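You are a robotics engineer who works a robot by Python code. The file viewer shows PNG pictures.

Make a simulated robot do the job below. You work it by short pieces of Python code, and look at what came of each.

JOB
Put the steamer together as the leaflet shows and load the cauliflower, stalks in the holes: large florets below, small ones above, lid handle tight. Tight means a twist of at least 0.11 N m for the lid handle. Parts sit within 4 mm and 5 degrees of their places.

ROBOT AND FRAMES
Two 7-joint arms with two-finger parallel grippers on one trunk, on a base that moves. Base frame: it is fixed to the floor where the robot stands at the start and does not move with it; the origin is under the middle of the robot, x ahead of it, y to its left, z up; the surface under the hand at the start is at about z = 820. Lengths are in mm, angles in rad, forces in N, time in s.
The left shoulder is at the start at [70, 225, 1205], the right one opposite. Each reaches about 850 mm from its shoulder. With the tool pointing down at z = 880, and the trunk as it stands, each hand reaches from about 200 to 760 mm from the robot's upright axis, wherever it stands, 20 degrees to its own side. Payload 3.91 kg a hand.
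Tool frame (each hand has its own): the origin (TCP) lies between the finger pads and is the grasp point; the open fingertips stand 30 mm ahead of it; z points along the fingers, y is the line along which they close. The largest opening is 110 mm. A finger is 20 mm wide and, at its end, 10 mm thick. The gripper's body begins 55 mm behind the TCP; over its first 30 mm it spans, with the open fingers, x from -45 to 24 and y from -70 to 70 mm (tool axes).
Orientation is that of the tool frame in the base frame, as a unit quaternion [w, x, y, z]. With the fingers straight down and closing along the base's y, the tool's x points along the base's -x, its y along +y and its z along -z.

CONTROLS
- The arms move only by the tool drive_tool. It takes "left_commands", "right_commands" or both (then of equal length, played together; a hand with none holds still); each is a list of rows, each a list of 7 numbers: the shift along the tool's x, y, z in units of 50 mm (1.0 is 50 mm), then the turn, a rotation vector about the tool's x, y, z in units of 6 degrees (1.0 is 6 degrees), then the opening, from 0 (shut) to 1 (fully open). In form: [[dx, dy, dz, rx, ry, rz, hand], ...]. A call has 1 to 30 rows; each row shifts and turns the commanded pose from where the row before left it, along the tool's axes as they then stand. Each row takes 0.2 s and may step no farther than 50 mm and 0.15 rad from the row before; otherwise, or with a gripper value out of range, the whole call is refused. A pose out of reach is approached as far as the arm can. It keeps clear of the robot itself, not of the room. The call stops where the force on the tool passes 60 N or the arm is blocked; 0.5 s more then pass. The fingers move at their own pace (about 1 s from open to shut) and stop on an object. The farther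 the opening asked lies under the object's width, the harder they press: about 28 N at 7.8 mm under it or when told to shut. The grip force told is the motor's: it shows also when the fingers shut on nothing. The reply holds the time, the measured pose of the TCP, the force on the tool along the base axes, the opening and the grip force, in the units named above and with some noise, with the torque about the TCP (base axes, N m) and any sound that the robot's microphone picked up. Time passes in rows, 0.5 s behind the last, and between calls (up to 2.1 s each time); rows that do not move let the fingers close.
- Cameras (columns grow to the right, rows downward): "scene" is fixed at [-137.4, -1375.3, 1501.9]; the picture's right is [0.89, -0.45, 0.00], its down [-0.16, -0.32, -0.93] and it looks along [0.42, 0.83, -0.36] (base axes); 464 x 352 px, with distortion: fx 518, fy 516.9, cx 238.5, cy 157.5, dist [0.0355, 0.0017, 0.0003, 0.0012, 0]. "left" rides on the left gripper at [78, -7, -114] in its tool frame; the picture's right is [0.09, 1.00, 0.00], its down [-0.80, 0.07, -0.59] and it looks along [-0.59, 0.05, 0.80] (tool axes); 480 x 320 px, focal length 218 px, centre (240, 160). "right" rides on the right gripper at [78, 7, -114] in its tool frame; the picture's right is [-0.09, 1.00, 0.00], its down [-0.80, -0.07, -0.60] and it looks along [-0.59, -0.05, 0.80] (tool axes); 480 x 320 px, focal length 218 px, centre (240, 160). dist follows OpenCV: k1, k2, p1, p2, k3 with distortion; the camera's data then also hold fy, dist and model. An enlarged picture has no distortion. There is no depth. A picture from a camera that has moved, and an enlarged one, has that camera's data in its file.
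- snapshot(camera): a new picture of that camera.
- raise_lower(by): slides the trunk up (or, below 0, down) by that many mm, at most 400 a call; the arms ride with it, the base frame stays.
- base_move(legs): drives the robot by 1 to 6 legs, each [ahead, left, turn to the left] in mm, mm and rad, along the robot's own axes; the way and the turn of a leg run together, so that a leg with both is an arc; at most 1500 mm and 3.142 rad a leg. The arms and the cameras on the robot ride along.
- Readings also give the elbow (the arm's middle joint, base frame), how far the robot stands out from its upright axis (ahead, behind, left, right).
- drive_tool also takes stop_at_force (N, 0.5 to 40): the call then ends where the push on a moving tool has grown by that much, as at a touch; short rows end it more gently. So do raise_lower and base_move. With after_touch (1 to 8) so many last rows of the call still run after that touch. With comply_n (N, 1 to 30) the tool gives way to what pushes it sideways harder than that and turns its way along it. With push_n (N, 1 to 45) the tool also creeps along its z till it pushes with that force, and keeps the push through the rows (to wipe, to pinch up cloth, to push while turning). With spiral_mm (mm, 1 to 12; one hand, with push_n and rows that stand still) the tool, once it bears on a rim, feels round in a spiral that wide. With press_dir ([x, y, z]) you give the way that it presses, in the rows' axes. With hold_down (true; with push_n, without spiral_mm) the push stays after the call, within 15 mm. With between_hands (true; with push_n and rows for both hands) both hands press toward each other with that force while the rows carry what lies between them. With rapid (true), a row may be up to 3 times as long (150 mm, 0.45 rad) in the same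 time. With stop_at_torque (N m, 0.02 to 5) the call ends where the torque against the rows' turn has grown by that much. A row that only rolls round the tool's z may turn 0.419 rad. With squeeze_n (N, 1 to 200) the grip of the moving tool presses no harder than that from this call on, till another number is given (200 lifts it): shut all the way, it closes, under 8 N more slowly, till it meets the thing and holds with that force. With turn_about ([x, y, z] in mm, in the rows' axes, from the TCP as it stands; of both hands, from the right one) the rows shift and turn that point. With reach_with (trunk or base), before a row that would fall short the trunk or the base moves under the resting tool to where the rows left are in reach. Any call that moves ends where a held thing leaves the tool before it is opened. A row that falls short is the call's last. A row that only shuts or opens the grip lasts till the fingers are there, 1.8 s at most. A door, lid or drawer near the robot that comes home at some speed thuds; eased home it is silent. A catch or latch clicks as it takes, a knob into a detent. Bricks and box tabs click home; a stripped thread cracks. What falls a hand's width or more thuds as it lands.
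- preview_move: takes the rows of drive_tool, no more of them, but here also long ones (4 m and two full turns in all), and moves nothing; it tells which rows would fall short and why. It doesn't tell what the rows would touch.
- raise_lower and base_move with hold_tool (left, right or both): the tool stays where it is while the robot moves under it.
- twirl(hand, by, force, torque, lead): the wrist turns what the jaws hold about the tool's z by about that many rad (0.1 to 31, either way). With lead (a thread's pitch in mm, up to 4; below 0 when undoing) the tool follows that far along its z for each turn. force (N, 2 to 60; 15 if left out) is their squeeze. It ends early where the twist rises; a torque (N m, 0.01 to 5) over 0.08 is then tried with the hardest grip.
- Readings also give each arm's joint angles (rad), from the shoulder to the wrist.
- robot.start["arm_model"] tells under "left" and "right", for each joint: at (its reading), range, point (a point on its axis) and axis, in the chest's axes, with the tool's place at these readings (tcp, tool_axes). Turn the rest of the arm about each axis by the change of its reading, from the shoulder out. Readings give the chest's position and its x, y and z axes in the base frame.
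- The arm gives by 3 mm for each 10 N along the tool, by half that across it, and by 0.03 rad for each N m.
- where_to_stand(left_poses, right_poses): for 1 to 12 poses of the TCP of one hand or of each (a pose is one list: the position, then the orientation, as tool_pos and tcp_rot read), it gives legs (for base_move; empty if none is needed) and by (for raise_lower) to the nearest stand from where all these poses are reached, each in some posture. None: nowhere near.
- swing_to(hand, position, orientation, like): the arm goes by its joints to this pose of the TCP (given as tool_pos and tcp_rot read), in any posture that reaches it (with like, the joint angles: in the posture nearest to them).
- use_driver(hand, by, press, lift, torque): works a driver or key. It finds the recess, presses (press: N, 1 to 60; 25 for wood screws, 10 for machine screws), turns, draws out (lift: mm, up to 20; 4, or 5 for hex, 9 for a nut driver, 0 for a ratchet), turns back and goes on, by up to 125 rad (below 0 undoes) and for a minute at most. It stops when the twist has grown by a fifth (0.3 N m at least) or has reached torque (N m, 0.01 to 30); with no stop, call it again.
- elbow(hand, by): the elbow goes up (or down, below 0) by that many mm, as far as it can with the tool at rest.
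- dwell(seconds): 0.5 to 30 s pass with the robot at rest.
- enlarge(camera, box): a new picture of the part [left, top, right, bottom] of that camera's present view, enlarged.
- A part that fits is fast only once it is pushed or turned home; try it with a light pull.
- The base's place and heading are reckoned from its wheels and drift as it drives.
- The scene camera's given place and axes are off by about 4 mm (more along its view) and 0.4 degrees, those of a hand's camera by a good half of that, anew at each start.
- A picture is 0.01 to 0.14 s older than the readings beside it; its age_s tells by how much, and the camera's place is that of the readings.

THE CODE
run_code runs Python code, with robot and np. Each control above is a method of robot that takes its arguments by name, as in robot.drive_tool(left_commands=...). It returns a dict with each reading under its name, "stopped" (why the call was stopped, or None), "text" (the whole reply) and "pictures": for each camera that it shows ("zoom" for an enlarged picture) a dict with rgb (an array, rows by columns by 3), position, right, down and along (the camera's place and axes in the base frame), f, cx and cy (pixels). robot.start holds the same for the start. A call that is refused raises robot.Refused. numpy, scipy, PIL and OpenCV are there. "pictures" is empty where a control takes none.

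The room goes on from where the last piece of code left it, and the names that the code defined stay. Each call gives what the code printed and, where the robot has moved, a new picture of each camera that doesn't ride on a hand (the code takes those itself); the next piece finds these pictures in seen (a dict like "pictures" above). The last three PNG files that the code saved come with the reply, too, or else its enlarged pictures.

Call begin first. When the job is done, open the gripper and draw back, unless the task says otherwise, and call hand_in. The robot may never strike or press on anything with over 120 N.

Request:
begin()

```text
The code runs in /workdir/runs/start0.
clock: 0.0
left_tool_pos: [339.3, 383.9, 1133.8]
left_tcp_rot: [-0.001, -0.001, 1.0, -0.001]
left_wrist_force: [-0.6, -0.5, 0.0]
left_torque: [0.02, 0.01, 0.01]
left_finger_gap: 110.1
left_grasp_force: 0.0
left_joint angles: [0.227, 2.29, 0.051, 2.138, -1.396, 0.749, 2.143]
left_elbow: [43.4, 451.8, 1405.9]
right_tool_pos: [444.5, 10.9, 1147.1]
right_tcp_rot: [0.0, 0.0, 1.0, -0.001]
right_wrist_force: [0.6, 0.6, -0.6]
right_torque: [-0.04, 0.05, -0.02]
right_finger_gap: 110.1
right_grasp_force: 0.0
right_joint angles: [2.681, 0.024, -2.276, 1.696, -0.745, 1.023, -3.005]
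right_elbow: [210.7, -218.5, 1466.6]
trunk travel left (down, up): [-700.0, 240.0]
robot x, y, heading: [4.3, 1.1, -0.001]
stands out: [488.0, 265.0, 532.0, 291.0]
chest position: [3.8, 1.1, 1204.4]
chest axes: [[1.0, 0.0, -0.0029], [0.0, 1.0, -0.0017], [0.0029, 0.0017, 1.0]]
at 0 s; pictures: scene
```

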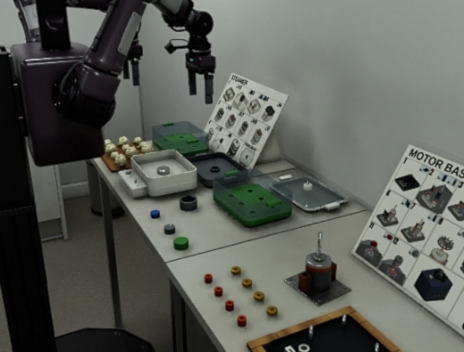

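```python
from PIL import Image
import cv2, json
print(robot.start.keys())
print(robot.start['arm_model'])
def save(p,name,scale=1):
    im=Image.fromarray(p['rgb'])
    if scale!=1: im=im.resize((int(im.width*scale),int(im.height*scale)),Image.LANCZOS)
    im.save(name)
l=robot.snapshot(camera='left'); r=robot.snapshot(camera='right')
print(l['text'])
print({k:v for k,v in l['pictures']['left'].items() if k!='rgb'})
save(l['pictures']['left'],'l.png',2); save(r['pictures']['right'],'r.png',2)
z=robot.enlarge(camera='scene',box=[195,65,300,175])
print(z['pictures']['zoom']['rgb'].shape)
save(z['pictures']['zoom'],'z.png',2)
```

```text
dict_keys(['stopped', 'text', 'clock', 'left_tool_pos', 'left_tcp_rot', 'left_wrist_force', 'left_torque', 'left_finger_gap', 'left_grasp_force', 'left_joint angles', 'left_elbow', 'right_tool_pos', 'right_tcp_rot', 'right_wrist_force', 'right_torque', 'right_finger_gap', 'right_grasp_force', 'right_joint angles', 'right_elbow', 'trunk travel left (down, up)', 'robot x, y, heading', 'stands out', 'chest position', 'chest axes', 'pictures', 'arm_model'])
{'left': {'at': [0.22619, 2.28987, 0.05027, 2.13803, -1.39609, 0.74857, 2.14257], 'range': [[-1.15192, 2.96706], [-0.40143, 2.56563], [-2.56563, 2.56563], [0.03491, 2.51327], [-1.46608, 1.46608], [-2.00713, 2.00713], [-3.00197, 3.00197]], 'point': [[66.5, 152.9, 0.7], [66.5, 222.9, 0.8], [53.0, 290.5, 58.6], [40.9, 447.6, 198.9], [303.4, 336.8, 177.5], [331.3, 379.9, 122.7], [331.6, 380.0, 67.7]], 'axis': [[0.0, -1.0, -0.0017], [0.9739, -0.0004, 0.2271], [0.1496, -0.7513, -0.6427], [0.2195, 0.6591, -0.7193], [-0.3918, -0.6157, -0.6837], [-0.8417, 0.5399, -0.0039], [-0.0056, -0.0015, 1.0]], 'slides': [False, False, False, False, False, False, False], 'tcp': [332.3, 380.2, -67.3], 'tool_axes':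 [[-1.0, -0.0015, -0.0056], [-0.0015, 1.0, 0.0015], [0.0056, 0.0015, -1.0]]}, 'right': {'at': [2.681, 0.02478, -2.27643, 1.69646, -0.74613, 1.02241, -3.00476], 'range': [[-1.15192, 2.96706], [-0.40143, 2.56563], [-2.56563, 2.56563], [0.03491, 2.51327], [-1.46608, 1.46608], [-2.00713, 2.00713], [-3.00197, 3.00197]], 'point': [[66.5, -157.1, 0.1], [66.5, -227.1, 0.0], [106.3, -229.5, 80.7], [210.9, -219.8, 263.6], [372.2, -2.2, 172.9], [435.8, 6.6, 134.1], [436.0, 6.8, 79.1]], 'axis': [[0.0, -1.0, -0.0017], [0.897, 0.0008, -0.4419], [0.4418, -0.0264, 0.8967], [-0.6757, 0.6477, 0.352], [0.5123, 0.0693, 0.856], [-0.1364, 0.9906, 0.0015], [0.0049, 0.0022, -1.0]], 'slides': [False, False, False, False, False, False, False], 'tcp': [436.7, 7.1, -55.9], 'tool_axes': [[-1.0, -0.0001, -0.0049], [-0.0001, 1.0, 0.0022], [0.0049, 0.0022, -1.0]]}}
taken
{'position': array([ 262.1,  378. , 1248. ]), 'right': array([-0.0906,  0.9959, -0.0021]), 'down': array([0.7999, 0.074 , 0.5956]), 'along': array([ 0.5932,  0.0522, -0.8033]), 'f': 218.2, 'cx': 240.0, 'cy': 160.0, 'age_s': 0.025}
(354, 464, 3)
at 0 s; pictures: l.png, r.png, z.png
```

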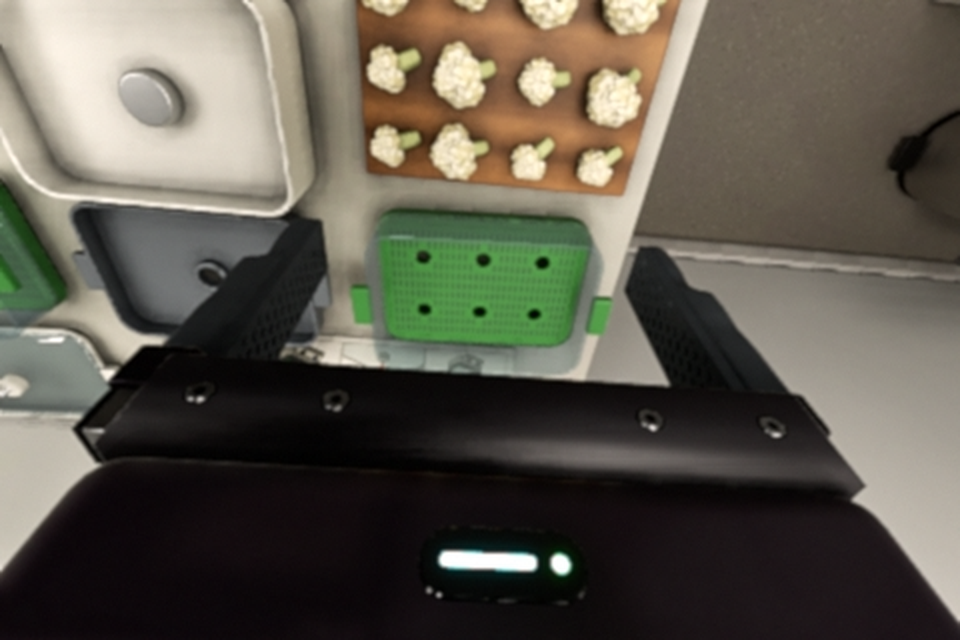

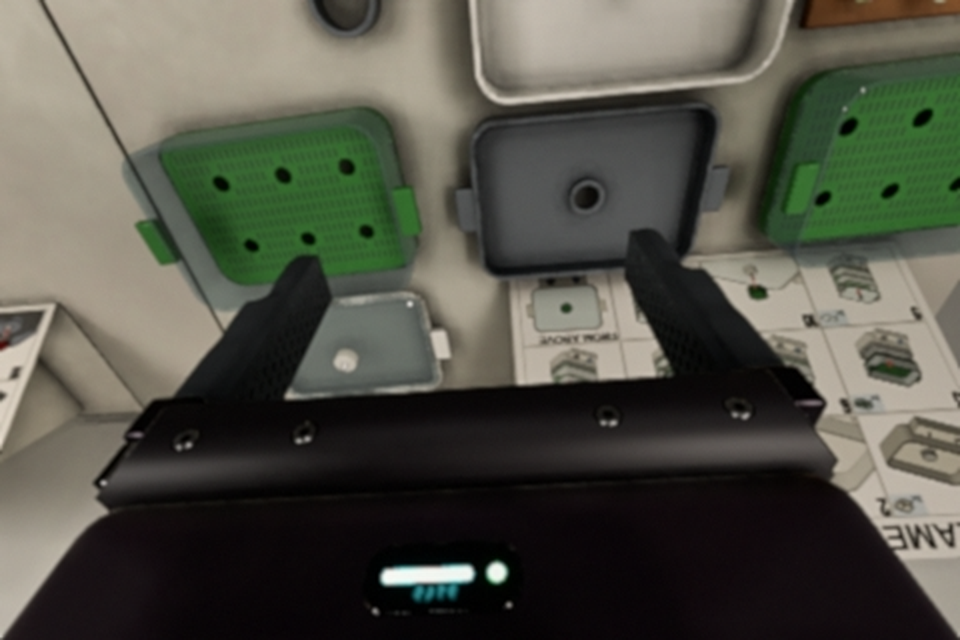

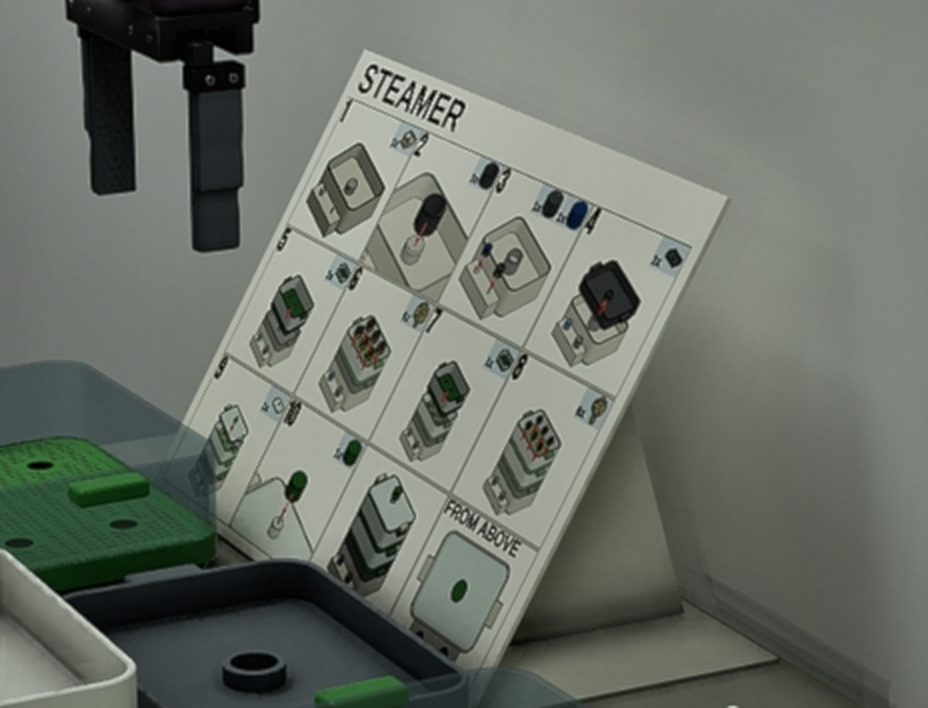

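```python
def zoom(cam,box,name=None,scale=2,rot=False):
    z=robot.enlarge(camera=cam,box=[int(round(b)) for b in box])['pictures']['zoom']
    if name:
        im=Image.fromarray(z['rgb'])
        if rot: im=im.rotate(180)
        im=im.resize((int(im.width*scale),int(im.height*scale)),Image.LANCZOS); im.save(name)
    return z
z1=zoom('scene',[90,110,230,216],'a.png')
z2=zoom('scene',[135,175,225,260],'b.png')
z3=zoom('scene',[190,140,360,240],'c.png')
print({k:v for k,v in z1.items() if k!='rgb'})
```

```text
{'position': array([ -137.4, -1375.3,  1501.9]), 'right': array([ 0.8922, -0.4516,  0.    ]), 'down': array([-0.1612, -0.3185, -0.9341]), 'along': array([ 0.4218,  0.8334, -0.357 ]), 'f': 1719.9, 'cx': 492.0, 'cy': 158.9, 'age_s': 0.098}
at 0 s; pictures: a.png, b.png, c.png
```

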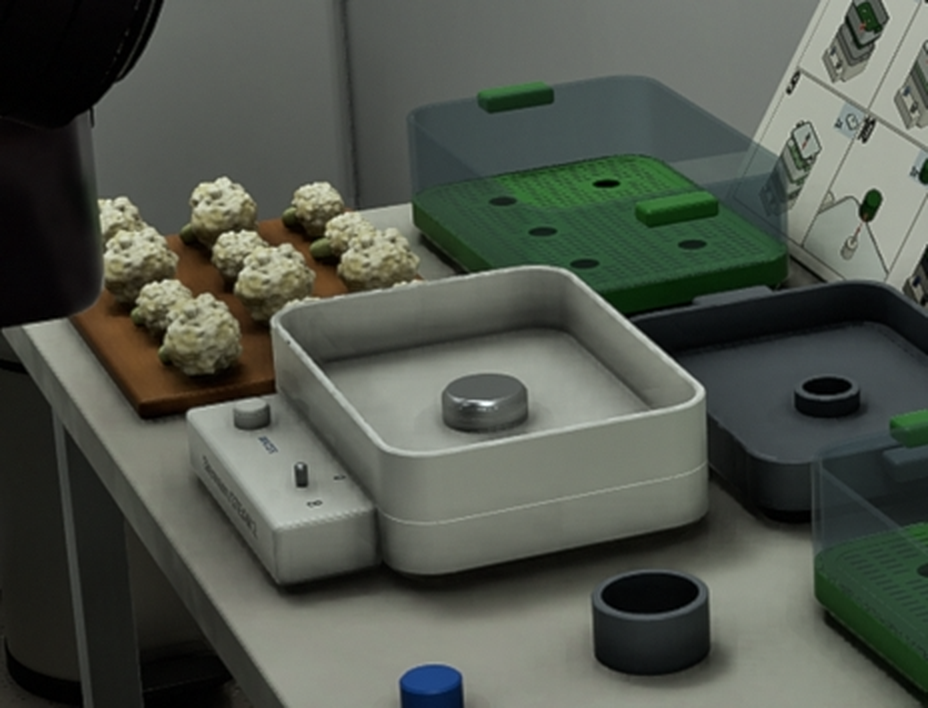

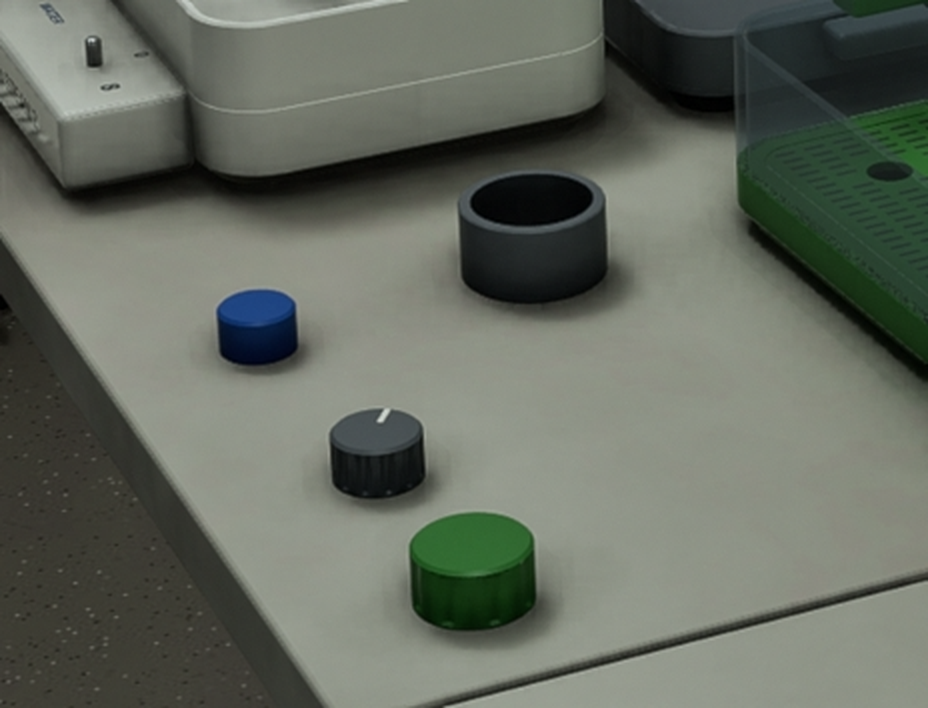

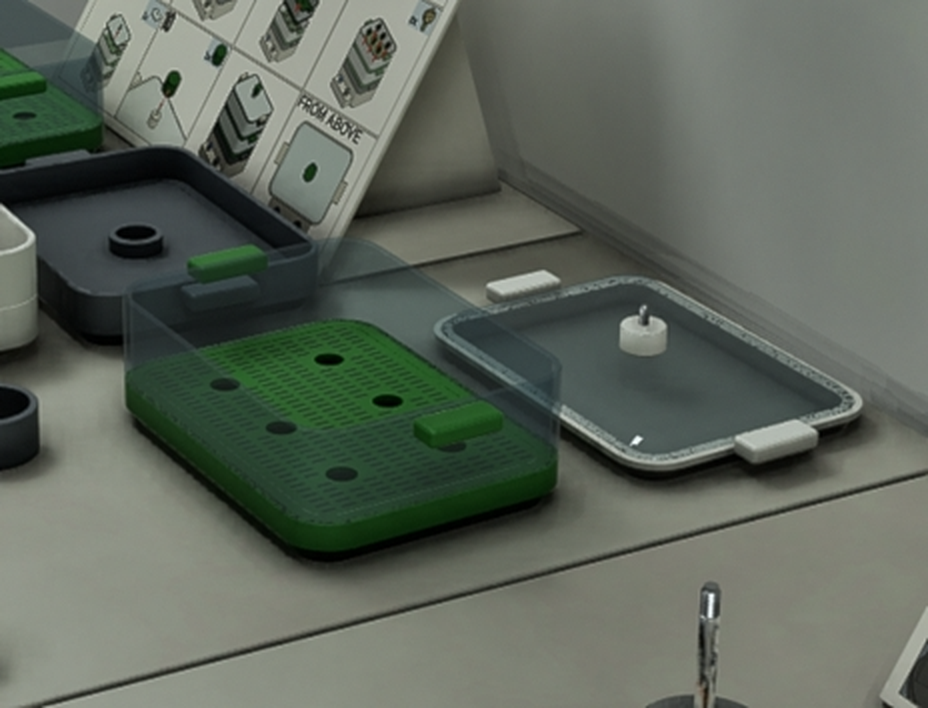

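```python
from scipy.spatial.transform import Rotation as Rot
np.set_printoptions(precision=2,suppress=True,linewidth=160)
def q2R(q): return Rot.from_quat([q[1],q[2],q[3],q[0]]).as_matrix()
def R2q(R):
    q=Rot.from_matrix(R).as_quat(); return [float(q[3]),float(q[0]),float(q[1]),float(q[2])]
def ray(p,u,v):
    x=(u-p['cx'])/p['f']; y=(v-p['cy'])/p.get('fy',p['f'])
    if p.get('dist') is not None:
        K=np.array([[p['f'],0,p['cx']],[0,p.get('fy',p['f']),p['cy']],[0,0,1]])
        x,y=cv2.undistortPoints(np.array([[[u,v]]],float),K,np.array(p['dist']))[0,0]
    d=np.array(p['along'])+x*np.array(p['right'])+y*np.array(p['down'])
    return np.array(p['position'],float),d/np.linalg.norm(d)
def onz(p,u,v,z):
    o,d=ray(p,u,v); return o+d*(z-o[2])/d[2]
def proj(p,X):
    d=np.array(X,float)-p['position']; z=d@p['along']
    return np.stack([p['cx']+p['f']*(d@p['right'])/z, p['cy']+p.get('fy',p['f'])*(d@p['down'])/z],-1)
def tri(obs):
    A=np.zeros((3,3)); b=np.zeros(3); rs=[]
    for p,u,v in obs:
        o,d=ray(p,u,v); M=np.eye(3)-np.outer(d,d); A+=M; b+=M@o; rs.append((o,M))
    X=np.linalg.solve(A,b)
    return X,[round(float(np.linalg.norm(M@(X-o))),2) for o,M in rs]
L0=l['pictures']['left']; R0=r['pictures']['right']
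print('boss top',tri([(L0,147/2,96/2),(z1,485/2,387/2)]))
print('tray chimney',tri([(L0,210/2,273/2),(R0,588/2,196/2),(z1,827/2,383/2)]))
print('lid stud',tri([(R0,345/2,362/2),(z3,644/2,325/2)]))
print('ring',tri([(R0,344/2,2/2),(z2,532/2,200/2)]))
for n,(u,v) in dict(blue=(257,345),grey=(377,475),green=(473,600),ring=(533,272)).items(): print(n,onz(z2,u/2,v/2,820))
zl=z['pictures']['zoom']
print('leaflet bottom right',onz(R0,508/2,268/2,825),'bottom left',onz(R0,893/2,243/2,825))
print('lf centre green',tri([(R0,567/2,308/2),(zl,459/2,591/2)]))
print('lf green10',tri([(R0,757/2,291/2),(zl,296/2,486/2)]))
print('board',[onz(L0,u/2,v/2,832) for u,v in [(368,172),(623,195)]])
```

```text
boss top (array([348.07, 123.82, 870.64]), [0.18, 0.18])
tray chimney (array([526.87, 109.98, 844.6 ]), [2.25, 3.78, 2.04])
lid stud (array([ 706.48, -178.62,  860.35]), [1.49, 1.49])
ring (array([355.33, -85.04, 847.05]), [4.1, 4.1])
blue [245.43 -95.33 820.  ]
grey [ 251.2  -199.28  820.  ]
green [ 250.88 -285.92  820.  ]
ring [349.97 -85.94 820.  ]
leaflet bottom right [615.08  26.96 825.  ] bottom left [621.4  448.42 825.  ]
lf centre green (array([637.24,  86.86, 874.5 ]), [3.51, 3.51])
lf green10 (array([634.57, 284.75, 872.59]), [3.51, 3.51])
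board [array([405.01, 283.4 , 832.  ]), array([404.83, 530.53, 832.  ])]
at 0 s; pictures: none, as the robot has not moved
```

```python
S={'last':l}
G={'left':1.0,'right':1.0}
def upd(res):
    if res.get('left_tool_pos') is not None: S['last']=res
    return res
S['last']=robot.start
def pose(h):
    d=S['last']; return np.array(d[h+'_tool_pos'],float), q2R(d[h+'_tcp_rot'])
RD=np.array([[-1.,0,0],[0,1,0],[0,0,-1]])
def Rz(a): return Rot.from_euler('z',a,degrees=True).as_matrix()
def Ry(a): return Rot.from_euler('y',a,degrees=True).as_matrix()
def Rx(a): return Rot.from_euler('x',a,degrees=True).as_matrix()
def ori(yaw=0,pitch=0,roll=0):
    # yaw about base z; pitch>0: fingers lean toward the (yawed) +x; roll>0: fingers lean toward (yawed) +y
    return Rz(yaw)@Rx(roll)@Ry(-pitch)@RD
def rows_to(p0,R0_,p1,R1,g,step=40,astep=0.13,n=None):
    rv=Rot.from_matrix(R0_.T@R1).as_rotvec(); d=np.array(p1,float)-p0
    if n is None: n=max(1,int(np.ceil(max(np.linalg.norm(d)/step,np.linalg.norm(rv)/astep))))
    rows=[]; R=R0_.copy(); dR=Rot.from_rotvec(rv/n).as_matrix()
    for i in range(n):
        rows.append([float(x) for x in list(R.T@d/n/50)+list(rv/n/np.radians(6))+[g]]); R=R@dR
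    return rows
def st(h,res=None):
    d=res or S['last']; p=np.array(d[h+'_tool_pos']); R=q2R(d[h+'_tcp_rot'])
    e=Rot.from_matrix(R@RD.T).as_euler('ZXY',degrees=True)
    print(h,'p',p,'yaw/pitch/roll',np.array([e[0],-e[2],e[1]]).round(1),'F',d[h+'_wrist_force'],'T',d[h+'_torque'],'gap',d[h+'_finger_gap'],'gf',d[h+'_grasp_force'],'stop:',d.get('stopped'), ('sound: '+str([v for k,v in d.items() if 'sound' in k or 'hear' in k])) if any('sound' in k or 'hear' in k for k in d) else '')
def drive(h,rows,quiet=False,**kw):
    res=None
    for i in range(0,len(rows),30):
        res=upd(robot.drive_tool(**{h+'_commands':rows[i:i+30]},**kw))
        if res['stopped']: break
    G[h]=rows[-1][6]
    if not quiet or res['stopped']: st(h)
    return res
def path_rows(h,wps,g=None,step=40,astep=0.13):
    p,R=pose(h); rows=[]; g=G[h] if g is None else g
    for w in wps:
        p1,R1=w; R1=R if R1 is None else R1; p1=p if p1 is None else np.array(p1,float)
        rows+=rows_to(p,R,p1,R1,g,step,astep); p,R=p1,R1
    return rows
def go(h,p=None,R=None,g=None,step=40,astep=0.13,quiet=False,**kw):
    return drive(h,path_rows(h,[(p,R)],g,step,astep),quiet,**kw)
def prev(h,wps):
    rows=path_rows(h,wps,None,45,0.14)
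    print(robot.preview_move(**{h+'_commands':rows[:30]})['text'])
def snap(cam,name=None,scale=2,rot=True):
    p=robot.snapshot(camera=cam)['pictures'][cam]
    if name:
        im=Image.fromarray(p['rgb'])
        if rot and cam!='scene': im=im.rotate(180)
        im.resize((int(im.width*scale),int(im.height*scale)),Image.LANCZOS).save(name)
    return p
prev('left',[([480,260,1130],ori(0,35))])
```

```text
every row is in reach
at 0 s; pictures: scene
```

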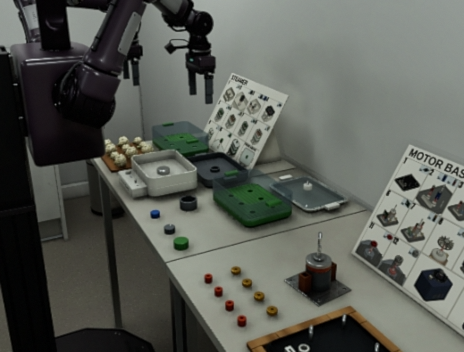

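```python
go('right',[400,-170,1147],ori())
go('left',[500,245,1130],ori(0,35))
p=snap('left','l.png')
print(S['last']['text'])
```

```text
right p [ 413.5  -95.5 1146.7] yaw/pitch/roll [-0.  -0.  -0.1] F [1.1, 0.7, 0.4] T [0.0, -0.02, 0.03] gap 110.1 gf 0.0 stop: None 
left p [ 502.1  243.  1130.9] yaw/pitch/roll [ 0.  34.7 -0.3] F [0.0, -0.1, 1.3] T [0.01, 0.0, 0.0] gap 110.1 gf 0.1 stop: None 
clock: 3.9
left_tool_pos: [502.1, 243.0, 1130.9]
left_tcp_rot: [0.298, -0.001, 0.954, -0.002]
left_wrist_force: [0.0, -0.1, 1.3]
left_torque: [0.01, 0.0, 0.0]
left_finger_gap: 110.1
left_grasp_force: 0.1
left_joint angles: [-0.257, 2.339, 0.545, 2.192, -0.925, 0.127, 2.756]
left_elbow: [139.7, 431.2, 1408.3]
right_tool_pos: [413.3, -95.8, 1146.4]
right_tcp_rot: [0.0, 0.0, 1.0, -0.001]
right_wrist_force: [0.9, -0.7, -0.2]
right_torque: [0.0, 0.01, -0.02]
right_finger_gap: 110.1
right_grasp_force: 0.1
right_joint angles: [2.943, 0.188, -2.545, 2.011, -0.518, 1.007, -3.021]
right_elbow: [143.4, -270.3, 1494.6]
left joints allow a turn about the tool's z of: [5.76, -0.175]
trunk travel left (down, up): [-700.0, 240.0]
robot x, y, heading: [4.3, 1.1, -0.001]
stands out: [527.0, 265.0, 514.0, 337.0]
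chest position: [4.0, 1.0, 1205.6]
chest axes: [[1.0, 0.0, -0.0034], [0.0, 1.0, -0.0009], [0.0034, 0.0009, 1.0]]
at 4 s; pictures: scene, l.png
```

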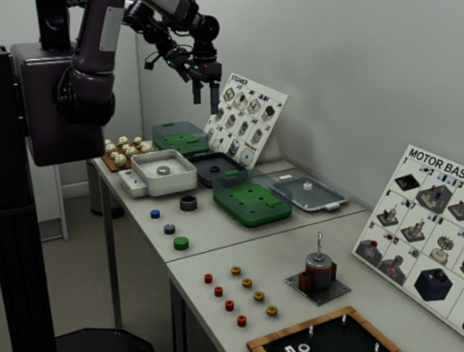

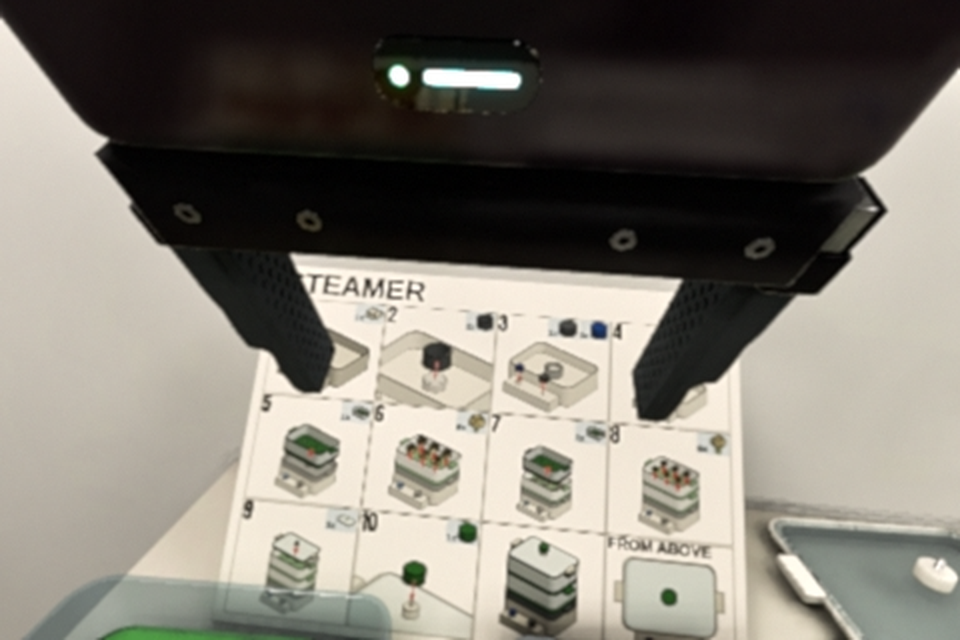

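```python
def zr(cam,B,name,scale=2):
    # B in the rotated, 2x picture
    return zoom(cam,[480-B[2]/2,320-B[3]/2,480-B[0]/2,320-B[1]/2],name,scale,True)
zr('left',[370,280,620,440],'a.png'); zr('left',[245,385,495,545],'b.png'); zr('left',[490,400,740,560],'c.png')
```

```text
at 4 s; pictures: a.png, b.png, c.png
```

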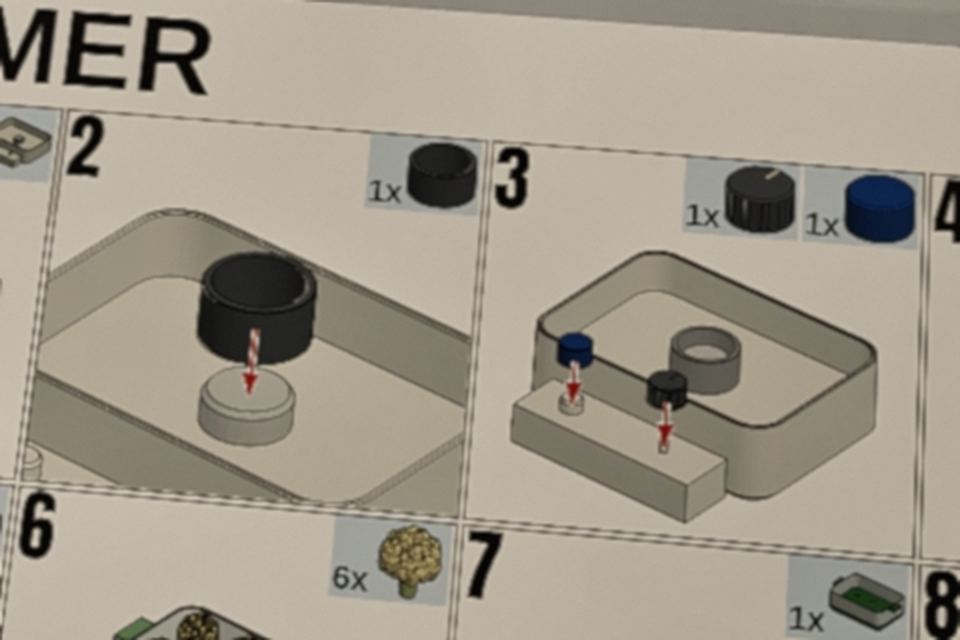

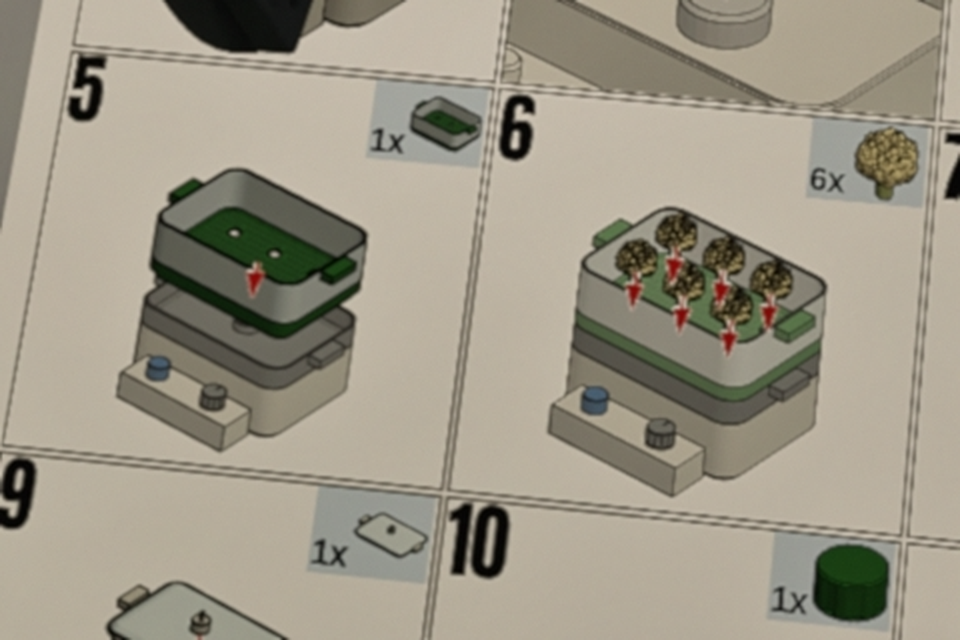

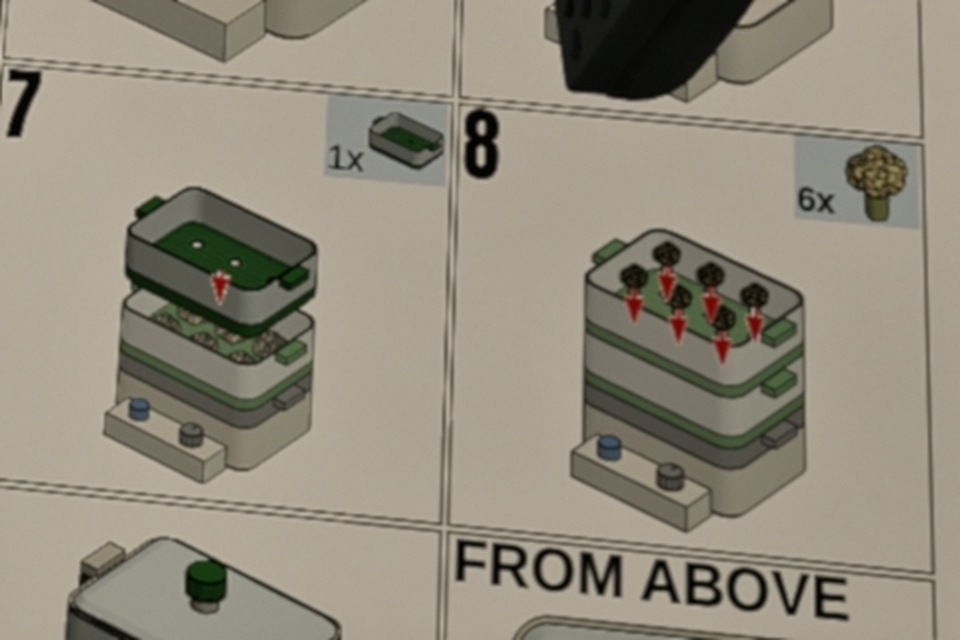

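```python
go('left',[540,200,1080],ori(0,25))
p=snap('left','l.png')
```

```text
left p [ 540.3  203.8 1078.2] yaw/pitch/roll [ 0.1 25.5  0.3] F [0.4, -0.3, -0.6] T [-0.02, 0.0, 0.01] gap 110.1 gf 0.1 stop: None
at 5 s; pictures: scene, l.png
```

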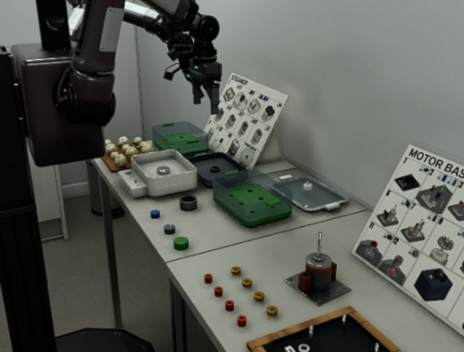

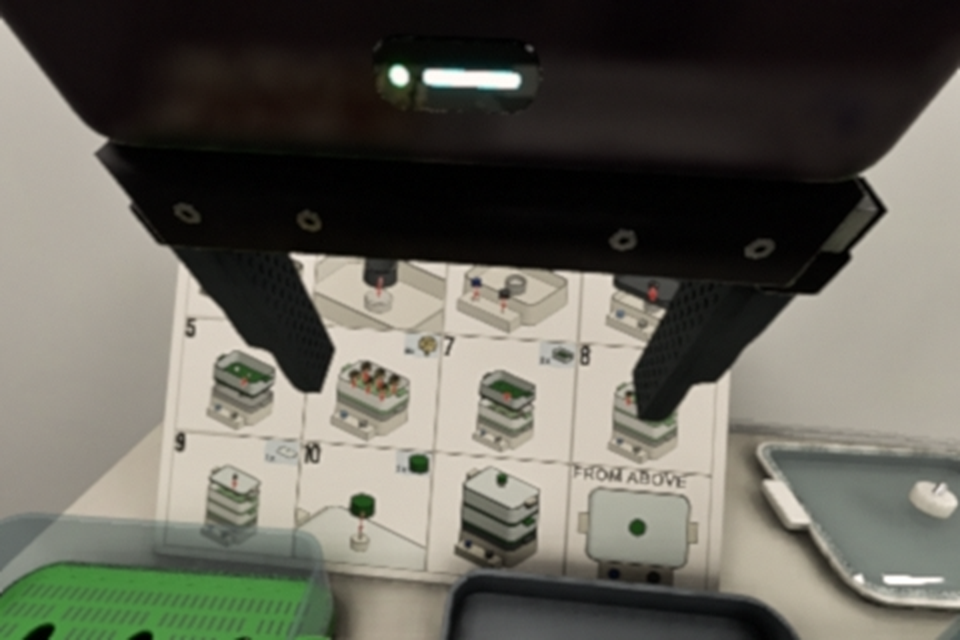

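```python
zr('left',[165,420,435,600],'a.png'); zr('left',[435,445,725,600],'b.png'); zr('left',[570,510,720,610],'c.png')
```

```text
at 5 s; pictures: a.png, b.png, c.png
```

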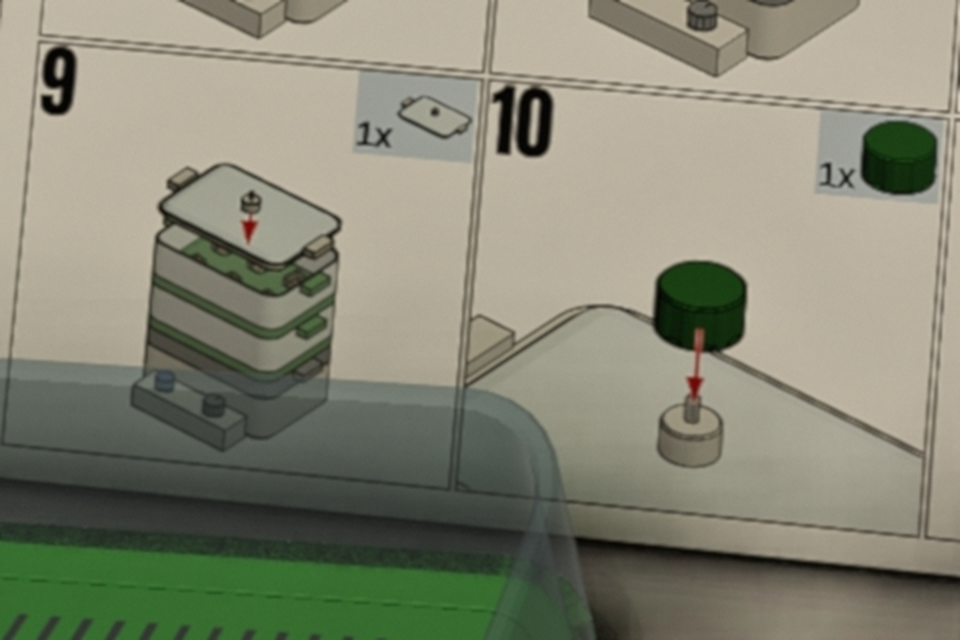

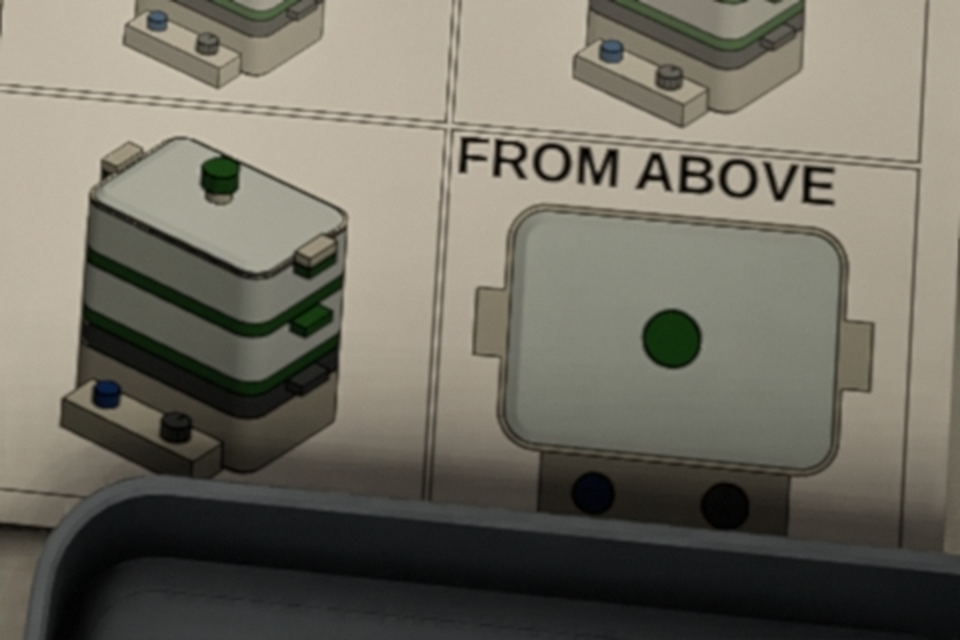

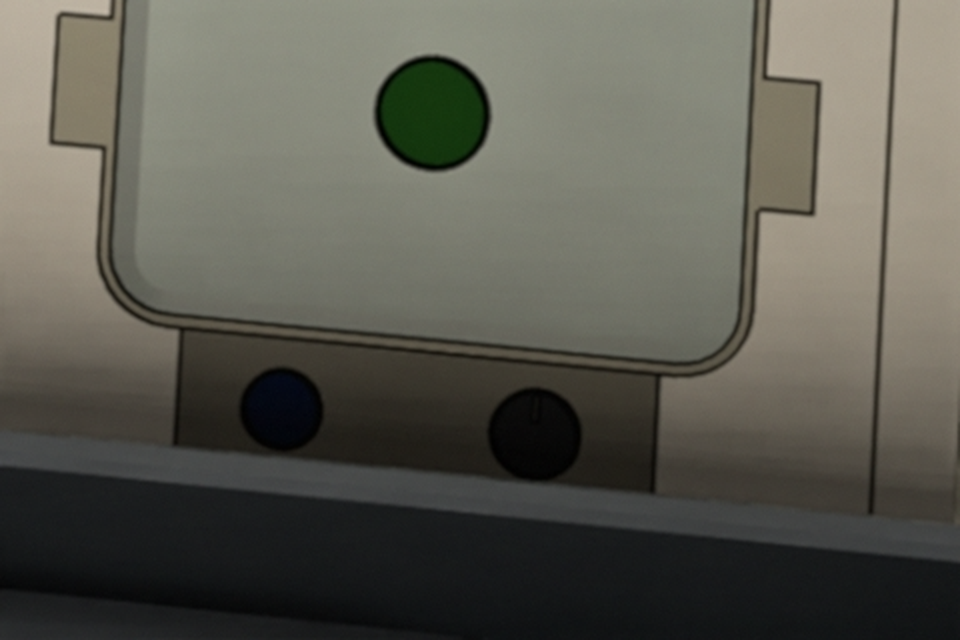

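```python
def extra(res):
    keys=('clock','left_','right_','trunk travel','robot x','stands out','chest ')
    t=[x for x in res['text'].split('\n') if not x.startswith(keys)]
    return t
def drive(h,rows,quiet=False,**kw):
    res=None
    for i in range(0,len(rows),30):
        res=upd(robot.drive_tool(**{h+'_commands':rows[i:i+30]},**kw))
        e=[x for x in extra(res) if 'joints allow' not in x]
        if e: print('  >>',e)
        if res['stopped']: break
    G[h]=rows[-1][6]
    if not quiet or res['stopped']: st(h)
    return res
print(robot.preview_move(left_commands=path_rows('left',[([330,130,1080],ori(-20,-20))]))['text'])
print(robot.preview_move(right_commands=path_rows('right',[([330,-220,1080],ori(30,-20))]))['text'])
print(robot.preview_move(left_commands=path_rows('left',[([330,400,1050],ori(0,-20))]))['text'])
```

```text
left hand would fall short: row 7 (row 7: joint 2, 5 at its end (1 is at the shoulder); short by 31.0 mm and 0.122 rad; another posture of the arm reaches the last pose; with reach_with the robot looks for a place from which the rows are in reach)
right hand would fall short: row 1, 2, 3, 4, 5 (row 1: joint 1, 3, 7 at its end (1 is at the shoulder); short by 31.0 mm and 0.122 rad; another posture of the arm reaches the last pose; with reach_with the robot looks for a place from which the rows are in reach)
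every row is in reach
at 5 s; pictures: scene
```

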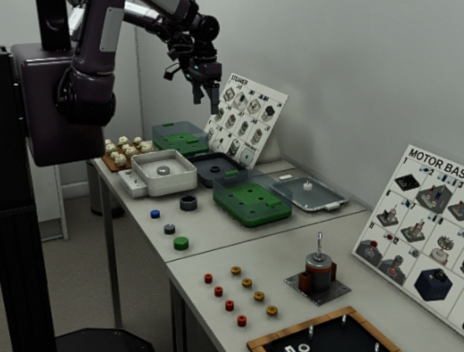

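```python
from scipy.optimize import least_squares
AM=robot.start['arm_model']
def chest():
    d=S['last']; return np.array(d['chest position'],float), np.array(d['chest axes'],float).T
def fk(h,q,ch=None,pts=False):
    m=AM[h]; R=np.eye(3); t=np.zeros(3); P=[]
    for i in range(7):
        a=np.array(m['axis'][i]); a=a/np.linalg.norm(a); pt=np.array(m['point'][i]); P.append(R@pt+t)
        th=q[i]-m['at'][i]; K=np.array([[0,-a[2],a[1]],[a[2],0,-a[0]],[-a[1],a[0],0]])
        Ri=np.eye(3)+np.sin(th)*K+(1-np.cos(th))*K@K
        t=R@(pt-Ri@pt)+t; R=R@Ri
    c,C=ch or chest()
    p=C@(R@np.array(m['tcp'])+t)+c; Rt=C@R@np.array(m['tool_axes']).T
    if pts: return p,Rt,[C@x+c for x in P]
    return p,Rt
def jq(h): return np.array(S['last'][h+'_joint angles'])
for h in ('left','right'):
    p,R,P=fk(h,jq(h),pts=True); print(p,pose(h)[0],P[3],S['last'][h+'_elbow'])
def margin(h,q):
    rg=np.array(AM[h]['range']); return np.minimum(q-rg[:,0],rg[:,1]-q)
def ik(h,p,R,q0,ch=None,w=0.02):
    rg=np.array(AM[h]['range']); ch=ch or chest(); p=np.array(p,float)
    def f(q):
        a,B=fk(h,q,ch)
        return np.concatenate([(a-p)/10,Rot.from_matrix(R.T@B).as_rotvec()*30,w*np.exp(-margin(h,q)*4)*10])
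    s=least_squares(f,np.clip(q0,rg[:,0]+.01,rg[:,1]-.01),bounds=(rg[:,0],rg[:,1]),max_nfev=60)
    return s.x,np.linalg.norm(s.fun[:6])
def iks(h,p,R,n=14,ch=None,show=True):
    rg=np.array(AM[h]['range']); rng=np.random.default_rng(0); out=[]
    for i in range(n):
        q0=jq(h) if i==0 else rg[:,0]+rng.random(7)*(rg[:,1]-rg[:,0])
        q,e=ik(h,p,R,q0,ch)
        if e<0.1 and not any(np.abs(q-o).max()<0.3 for o in out): out.append(q)
    out.sort(key=lambda q:-margin(h,q).min())
    if show:
        for q in out: print('  ',q,'margin %.2f'%margin(h,q).min(),'elbow',fk(h,q,ch,True)[2][3].round())
    return out
import time; t0=time.time()
for yaw in (0,90,180,-90):
    print('right yaw',yaw); iks('right',[300,-150,900],ori(yaw))
print(time.time()-t0)
```

```text
[ 536.4   200.61 1081.27] [ 540.3  203.8 1078.2] [ 231.77  405.26 1382.24] [230.5, 405.4, 1381.3]
[ 408.5   -97.05 1148.16] [ 411.9  -95.6 1147.8] [ 143.88 -272.02 1492.68] [142.6, -270.0, 1493.0]
right yaw 0
   [ 2.33  0.39 -2.56  2.43 -0.67  0.06 -3.  ] margin 0.00 elbow [ 286. -331. 1386.]
right yaw 90
   [ 1.96  0.71 -2.16  2.41 -1.14 -0.03  1.6 ] margin 0.11 elbow [ 295. -409. 1285.]
   [-1.05  2.51  0.85  2.41 -1.01 -0.    1.63] margin 0.06 elbow [ 294. -392. 1317.]
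right yaw 180
   [ 1.96  0.71 -2.16  2.41 -1.14 -0.03  0.03] margin 0.11 elbow [ 295. -409. 1285.]
   [-1.05  2.51  0.85  2.41 -1.01 -0.    0.06] margin 0.06 elbow [ 294. -392. 1317.]
right yaw -90
   [ 1.96  0.71 -2.16  2.41 -1.14 -0.03 -1.54] margin 0.11 elbow [ 295. -409. 1285.]
   [-1.05  2.51  0.85  2.41 -1.01 -0.   -1.51] margin 0.06 elbow [ 294. -392. 1317.]
5.297451019287109
at 5 s; pictures: none, as the robot has not moved
```

```python
print('left'); a=iks('left',[400,380,1080],ori(-120))
print('right'); b=iks('right',[400,-330,1080],ori(120))
print(jq('left'),jq('right'))
print(robot.preview_move(left_commands=path_rows('left',[([400,380,1100],ori(90))]))['text'])
print(robot.preview_move(left_commands=path_rows('left',[([400,380,1100],ori(-90))]))['text'])
print(robot.preview_move(right_commands=path_rows('right',[([400,-330,1100],ori(90))]))['text'])
print(robot.preview_move(right_commands=path_rows('right',[([400,-330,1100],ori(-90))]))['text'])
```

```text
left
   [-0.13  2.31  0.13  2.   -1.18  0.64  0.14] margin 0.25 elbow [ 115.  443. 1406.]
   [ 2.67 -0.27  2.33  2.05  0.76  0.77  0.92] margin 0.14 elbow [ 217.  159. 1460.]
right
   [-0.2   2.32  0.31  2.08 -1.18  0.63  0.31] margin 0.25 elbow [ 131. -442. 1405.]
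   [ 2.75 -0.36  2.46  2.12  0.75  0.76  1.03] margin 0.04 elbow [ 194. -133. 1462.]
[-0.69  2.44  0.84  1.95 -1.05  0.14  2.74] [ 2.95  0.19 -2.54  2.01 -0.52  1.01 -3.02]
left hand would fall short: row 4, 5, 6, 7, 8, 9, 10, 11, 12, 13 (row 4: joint 5, 7 at its end (1 is at the shoulder); short by 6.0 mm and 0.035 rad; another posture of the arm reaches the last pose; with reach_with the robot looks for a place from which the rows are in reach)
every row is in reach
right hand would fall short: row 1, 2, 3, 4, 5, 6, 7, 8, 9, 10, 11, 12, 13 (row 1: joint 1, 3, 7 at its end (1 is at the shoulder); short by 18.0 mm and 0.122 rad; another posture of the arm reaches the last pose; with reach_with the robot looks for a place from which the rows are in reach)
every row is in reach
at 5 s; pictures: scene
```

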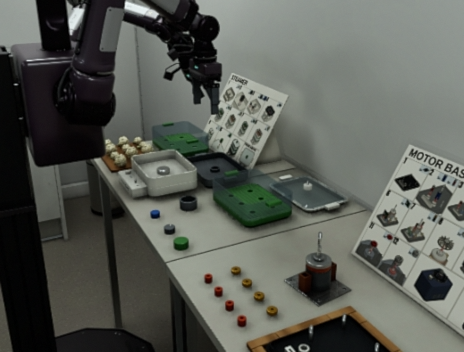

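```python
def swing(h,p,R,like=None):
    kw=dict(hand=h,position=[float(x) for x in p],orientation=R2q(R))
    if like is not None: kw['like']=[float(x) for x in like]
    res=upd(robot.swing_to(**kw)); print(extra(res)); st(h); print(jq(h)); return res
go('left',[420,380,1100],ori(-90))
go('right',[400,-300,1150],ori(-45))
print(jq('right'))
try: swing('right',[400,-330,1130],ori(150),[-0.2,2.32,0.31,2.08,-1.18,0.63,-0.2])
except robot.Refused as e: print(e)
```

```text
left p [ 417.8  377.5 1101.8] yaw/pitch/roll [-89.8   0.3  -0.2] F [0.9, 0.0, -0.2] T [0.0, -0.01, -0.02] gap 110.1 gf 0.1 stop: None 
  >> ['right hand out of reach, approached as far as the arm can: row 2 (row 2: joint 1, 3, 7 at its end (1 is at the shoulder); short by 33.0 mm and 0.105 rad)']
right p [ 410.9 -120.6 1148. ] yaw/pitch/roll [-6.8  0.1  0.2] F [-0.9, -0.5, 0.7] T [0.01, -0.01, -0.01] gap 110.1 gf 0.2 stop: None 
[ 2.96  0.26 -2.57  2.04 -0.6   0.99 -3.  ]
[]
right p [ 400.1 -330.3 1130.4] yaw/pitch/roll [150.2  -0.2  -0.1] F [-0.9, 0.5, 1.4] T [0.05, -0.02, -0.01] gap 110.1 gf 0.1 stop: None 
[-0.12  2.35  0.35  2.03 -1.3   0.75 -0.29]
at 17 s; pictures: scene
```

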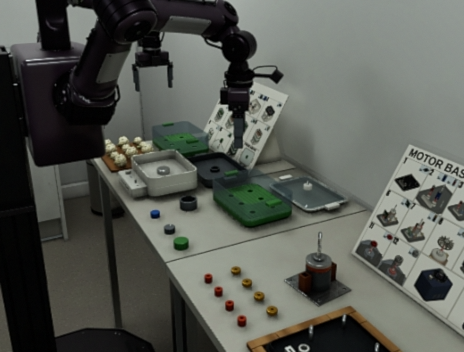

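```python
go('right',[400,-230,1080],ori(180))
go('left',[420,330,1080],ori(-180))
pr=snap('right','r.png',rot=False); pl=snap('left','l.png',rot=False)
```

```text
right p [ 399.4 -229.1 1080. ] yaw/pitch/roll [179.9   0.2  -0.2] F [0.1, 0.0, -0.3] T [0.0, 0.03, 0.02] gap 110.1 gf 0.1 stop: None 
left p [ 419.4  331.4 1082.8] yaw/pitch/roll [179.5   0.1  -0.2] F [0.8, 0.4, 0.0] T [0.02, -0.03, 0.02] gap 110.1 gf 0.0 stop: None
at 22 s; pictures: scene, r.png, l.png
```

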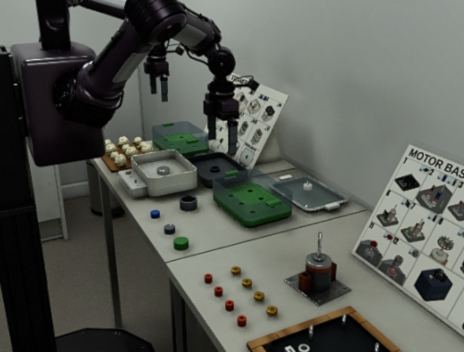

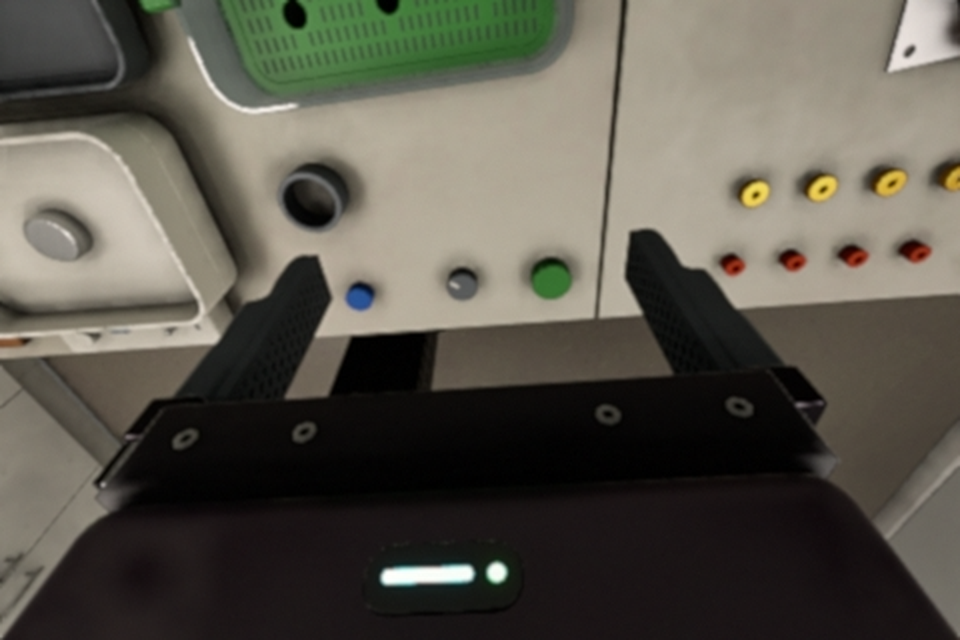

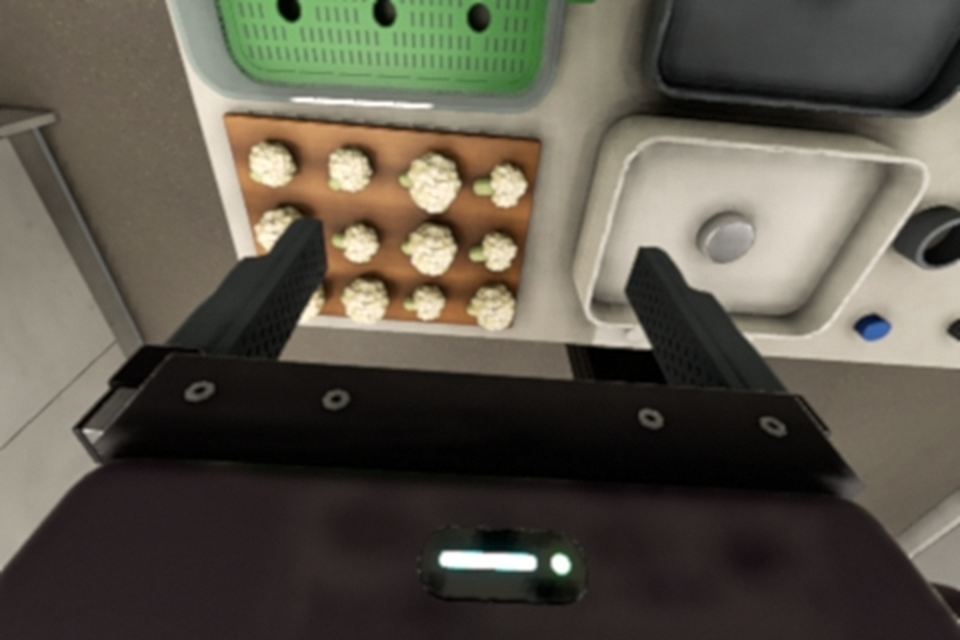

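```python
res=upd(robot.base_move(legs=[[-90,0,0]])); print(res['text'])
go('right',[500,-200,1050],ori(180,-12))
pr=snap('right','r.png',rot=False)
```

```text
clock: 23.9
left_tool_pos: [327.0, 329.1, 1082.1]
left_tcp_rot: [-0.005, 1.0, -0.002, 0.001]
left_wrist_force: [-0.3, 0.8, 0.1]
left_torque: [-0.02, 0.03, -0.02]
left_finger_gap: 110.1
left_grasp_force: 0.1
left_joint angles: [-0.246, 2.365, 0.319, 2.026, -1.157, 0.651, -0.747]
left_elbow: [53.8, 432.6, 1410.8]
right_tool_pos: [307.9, -228.0, 1079.9]
right_tcp_rot: [-0.002, 1.0, 0.0, -0.003]
right_wrist_force: [0.7, 0.3, 0.3]
right_torque: [-0.02, 0.06, -0.02]
right_finger_gap: 110.1
right_grasp_force: 0.1
right_joint angles: [-0.405, 2.403, 0.656, 2.154, -1.155, 0.651, -0.401]
right_elbow: [81.1, -418.5, 1411.6]
trunk travel left (down, up): [-700.0, 240.0]
robot x, y, heading: [-91.8, 1.0, 0.003]
stands out: [521.0, 265.0, 512.0, 495.0]
chest position: [-89.0, 1.3, 1204.4]
chest axes: [[1.0, -0.0002, -0.0023], [0.0002, 1.0, -0.0003], [0.0023, 0.0003, 1.0]]
right p [ 504.6 -199.  1047.4] yaw/pitch/roll [-180.   -12.    -0.2] F [-0.6, 0.3, -0.2] T [0.0, 0.0, 0.0] gap 110.1 gf 0.1 stop: None
at 26 s; pictures: scene, r.png
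```

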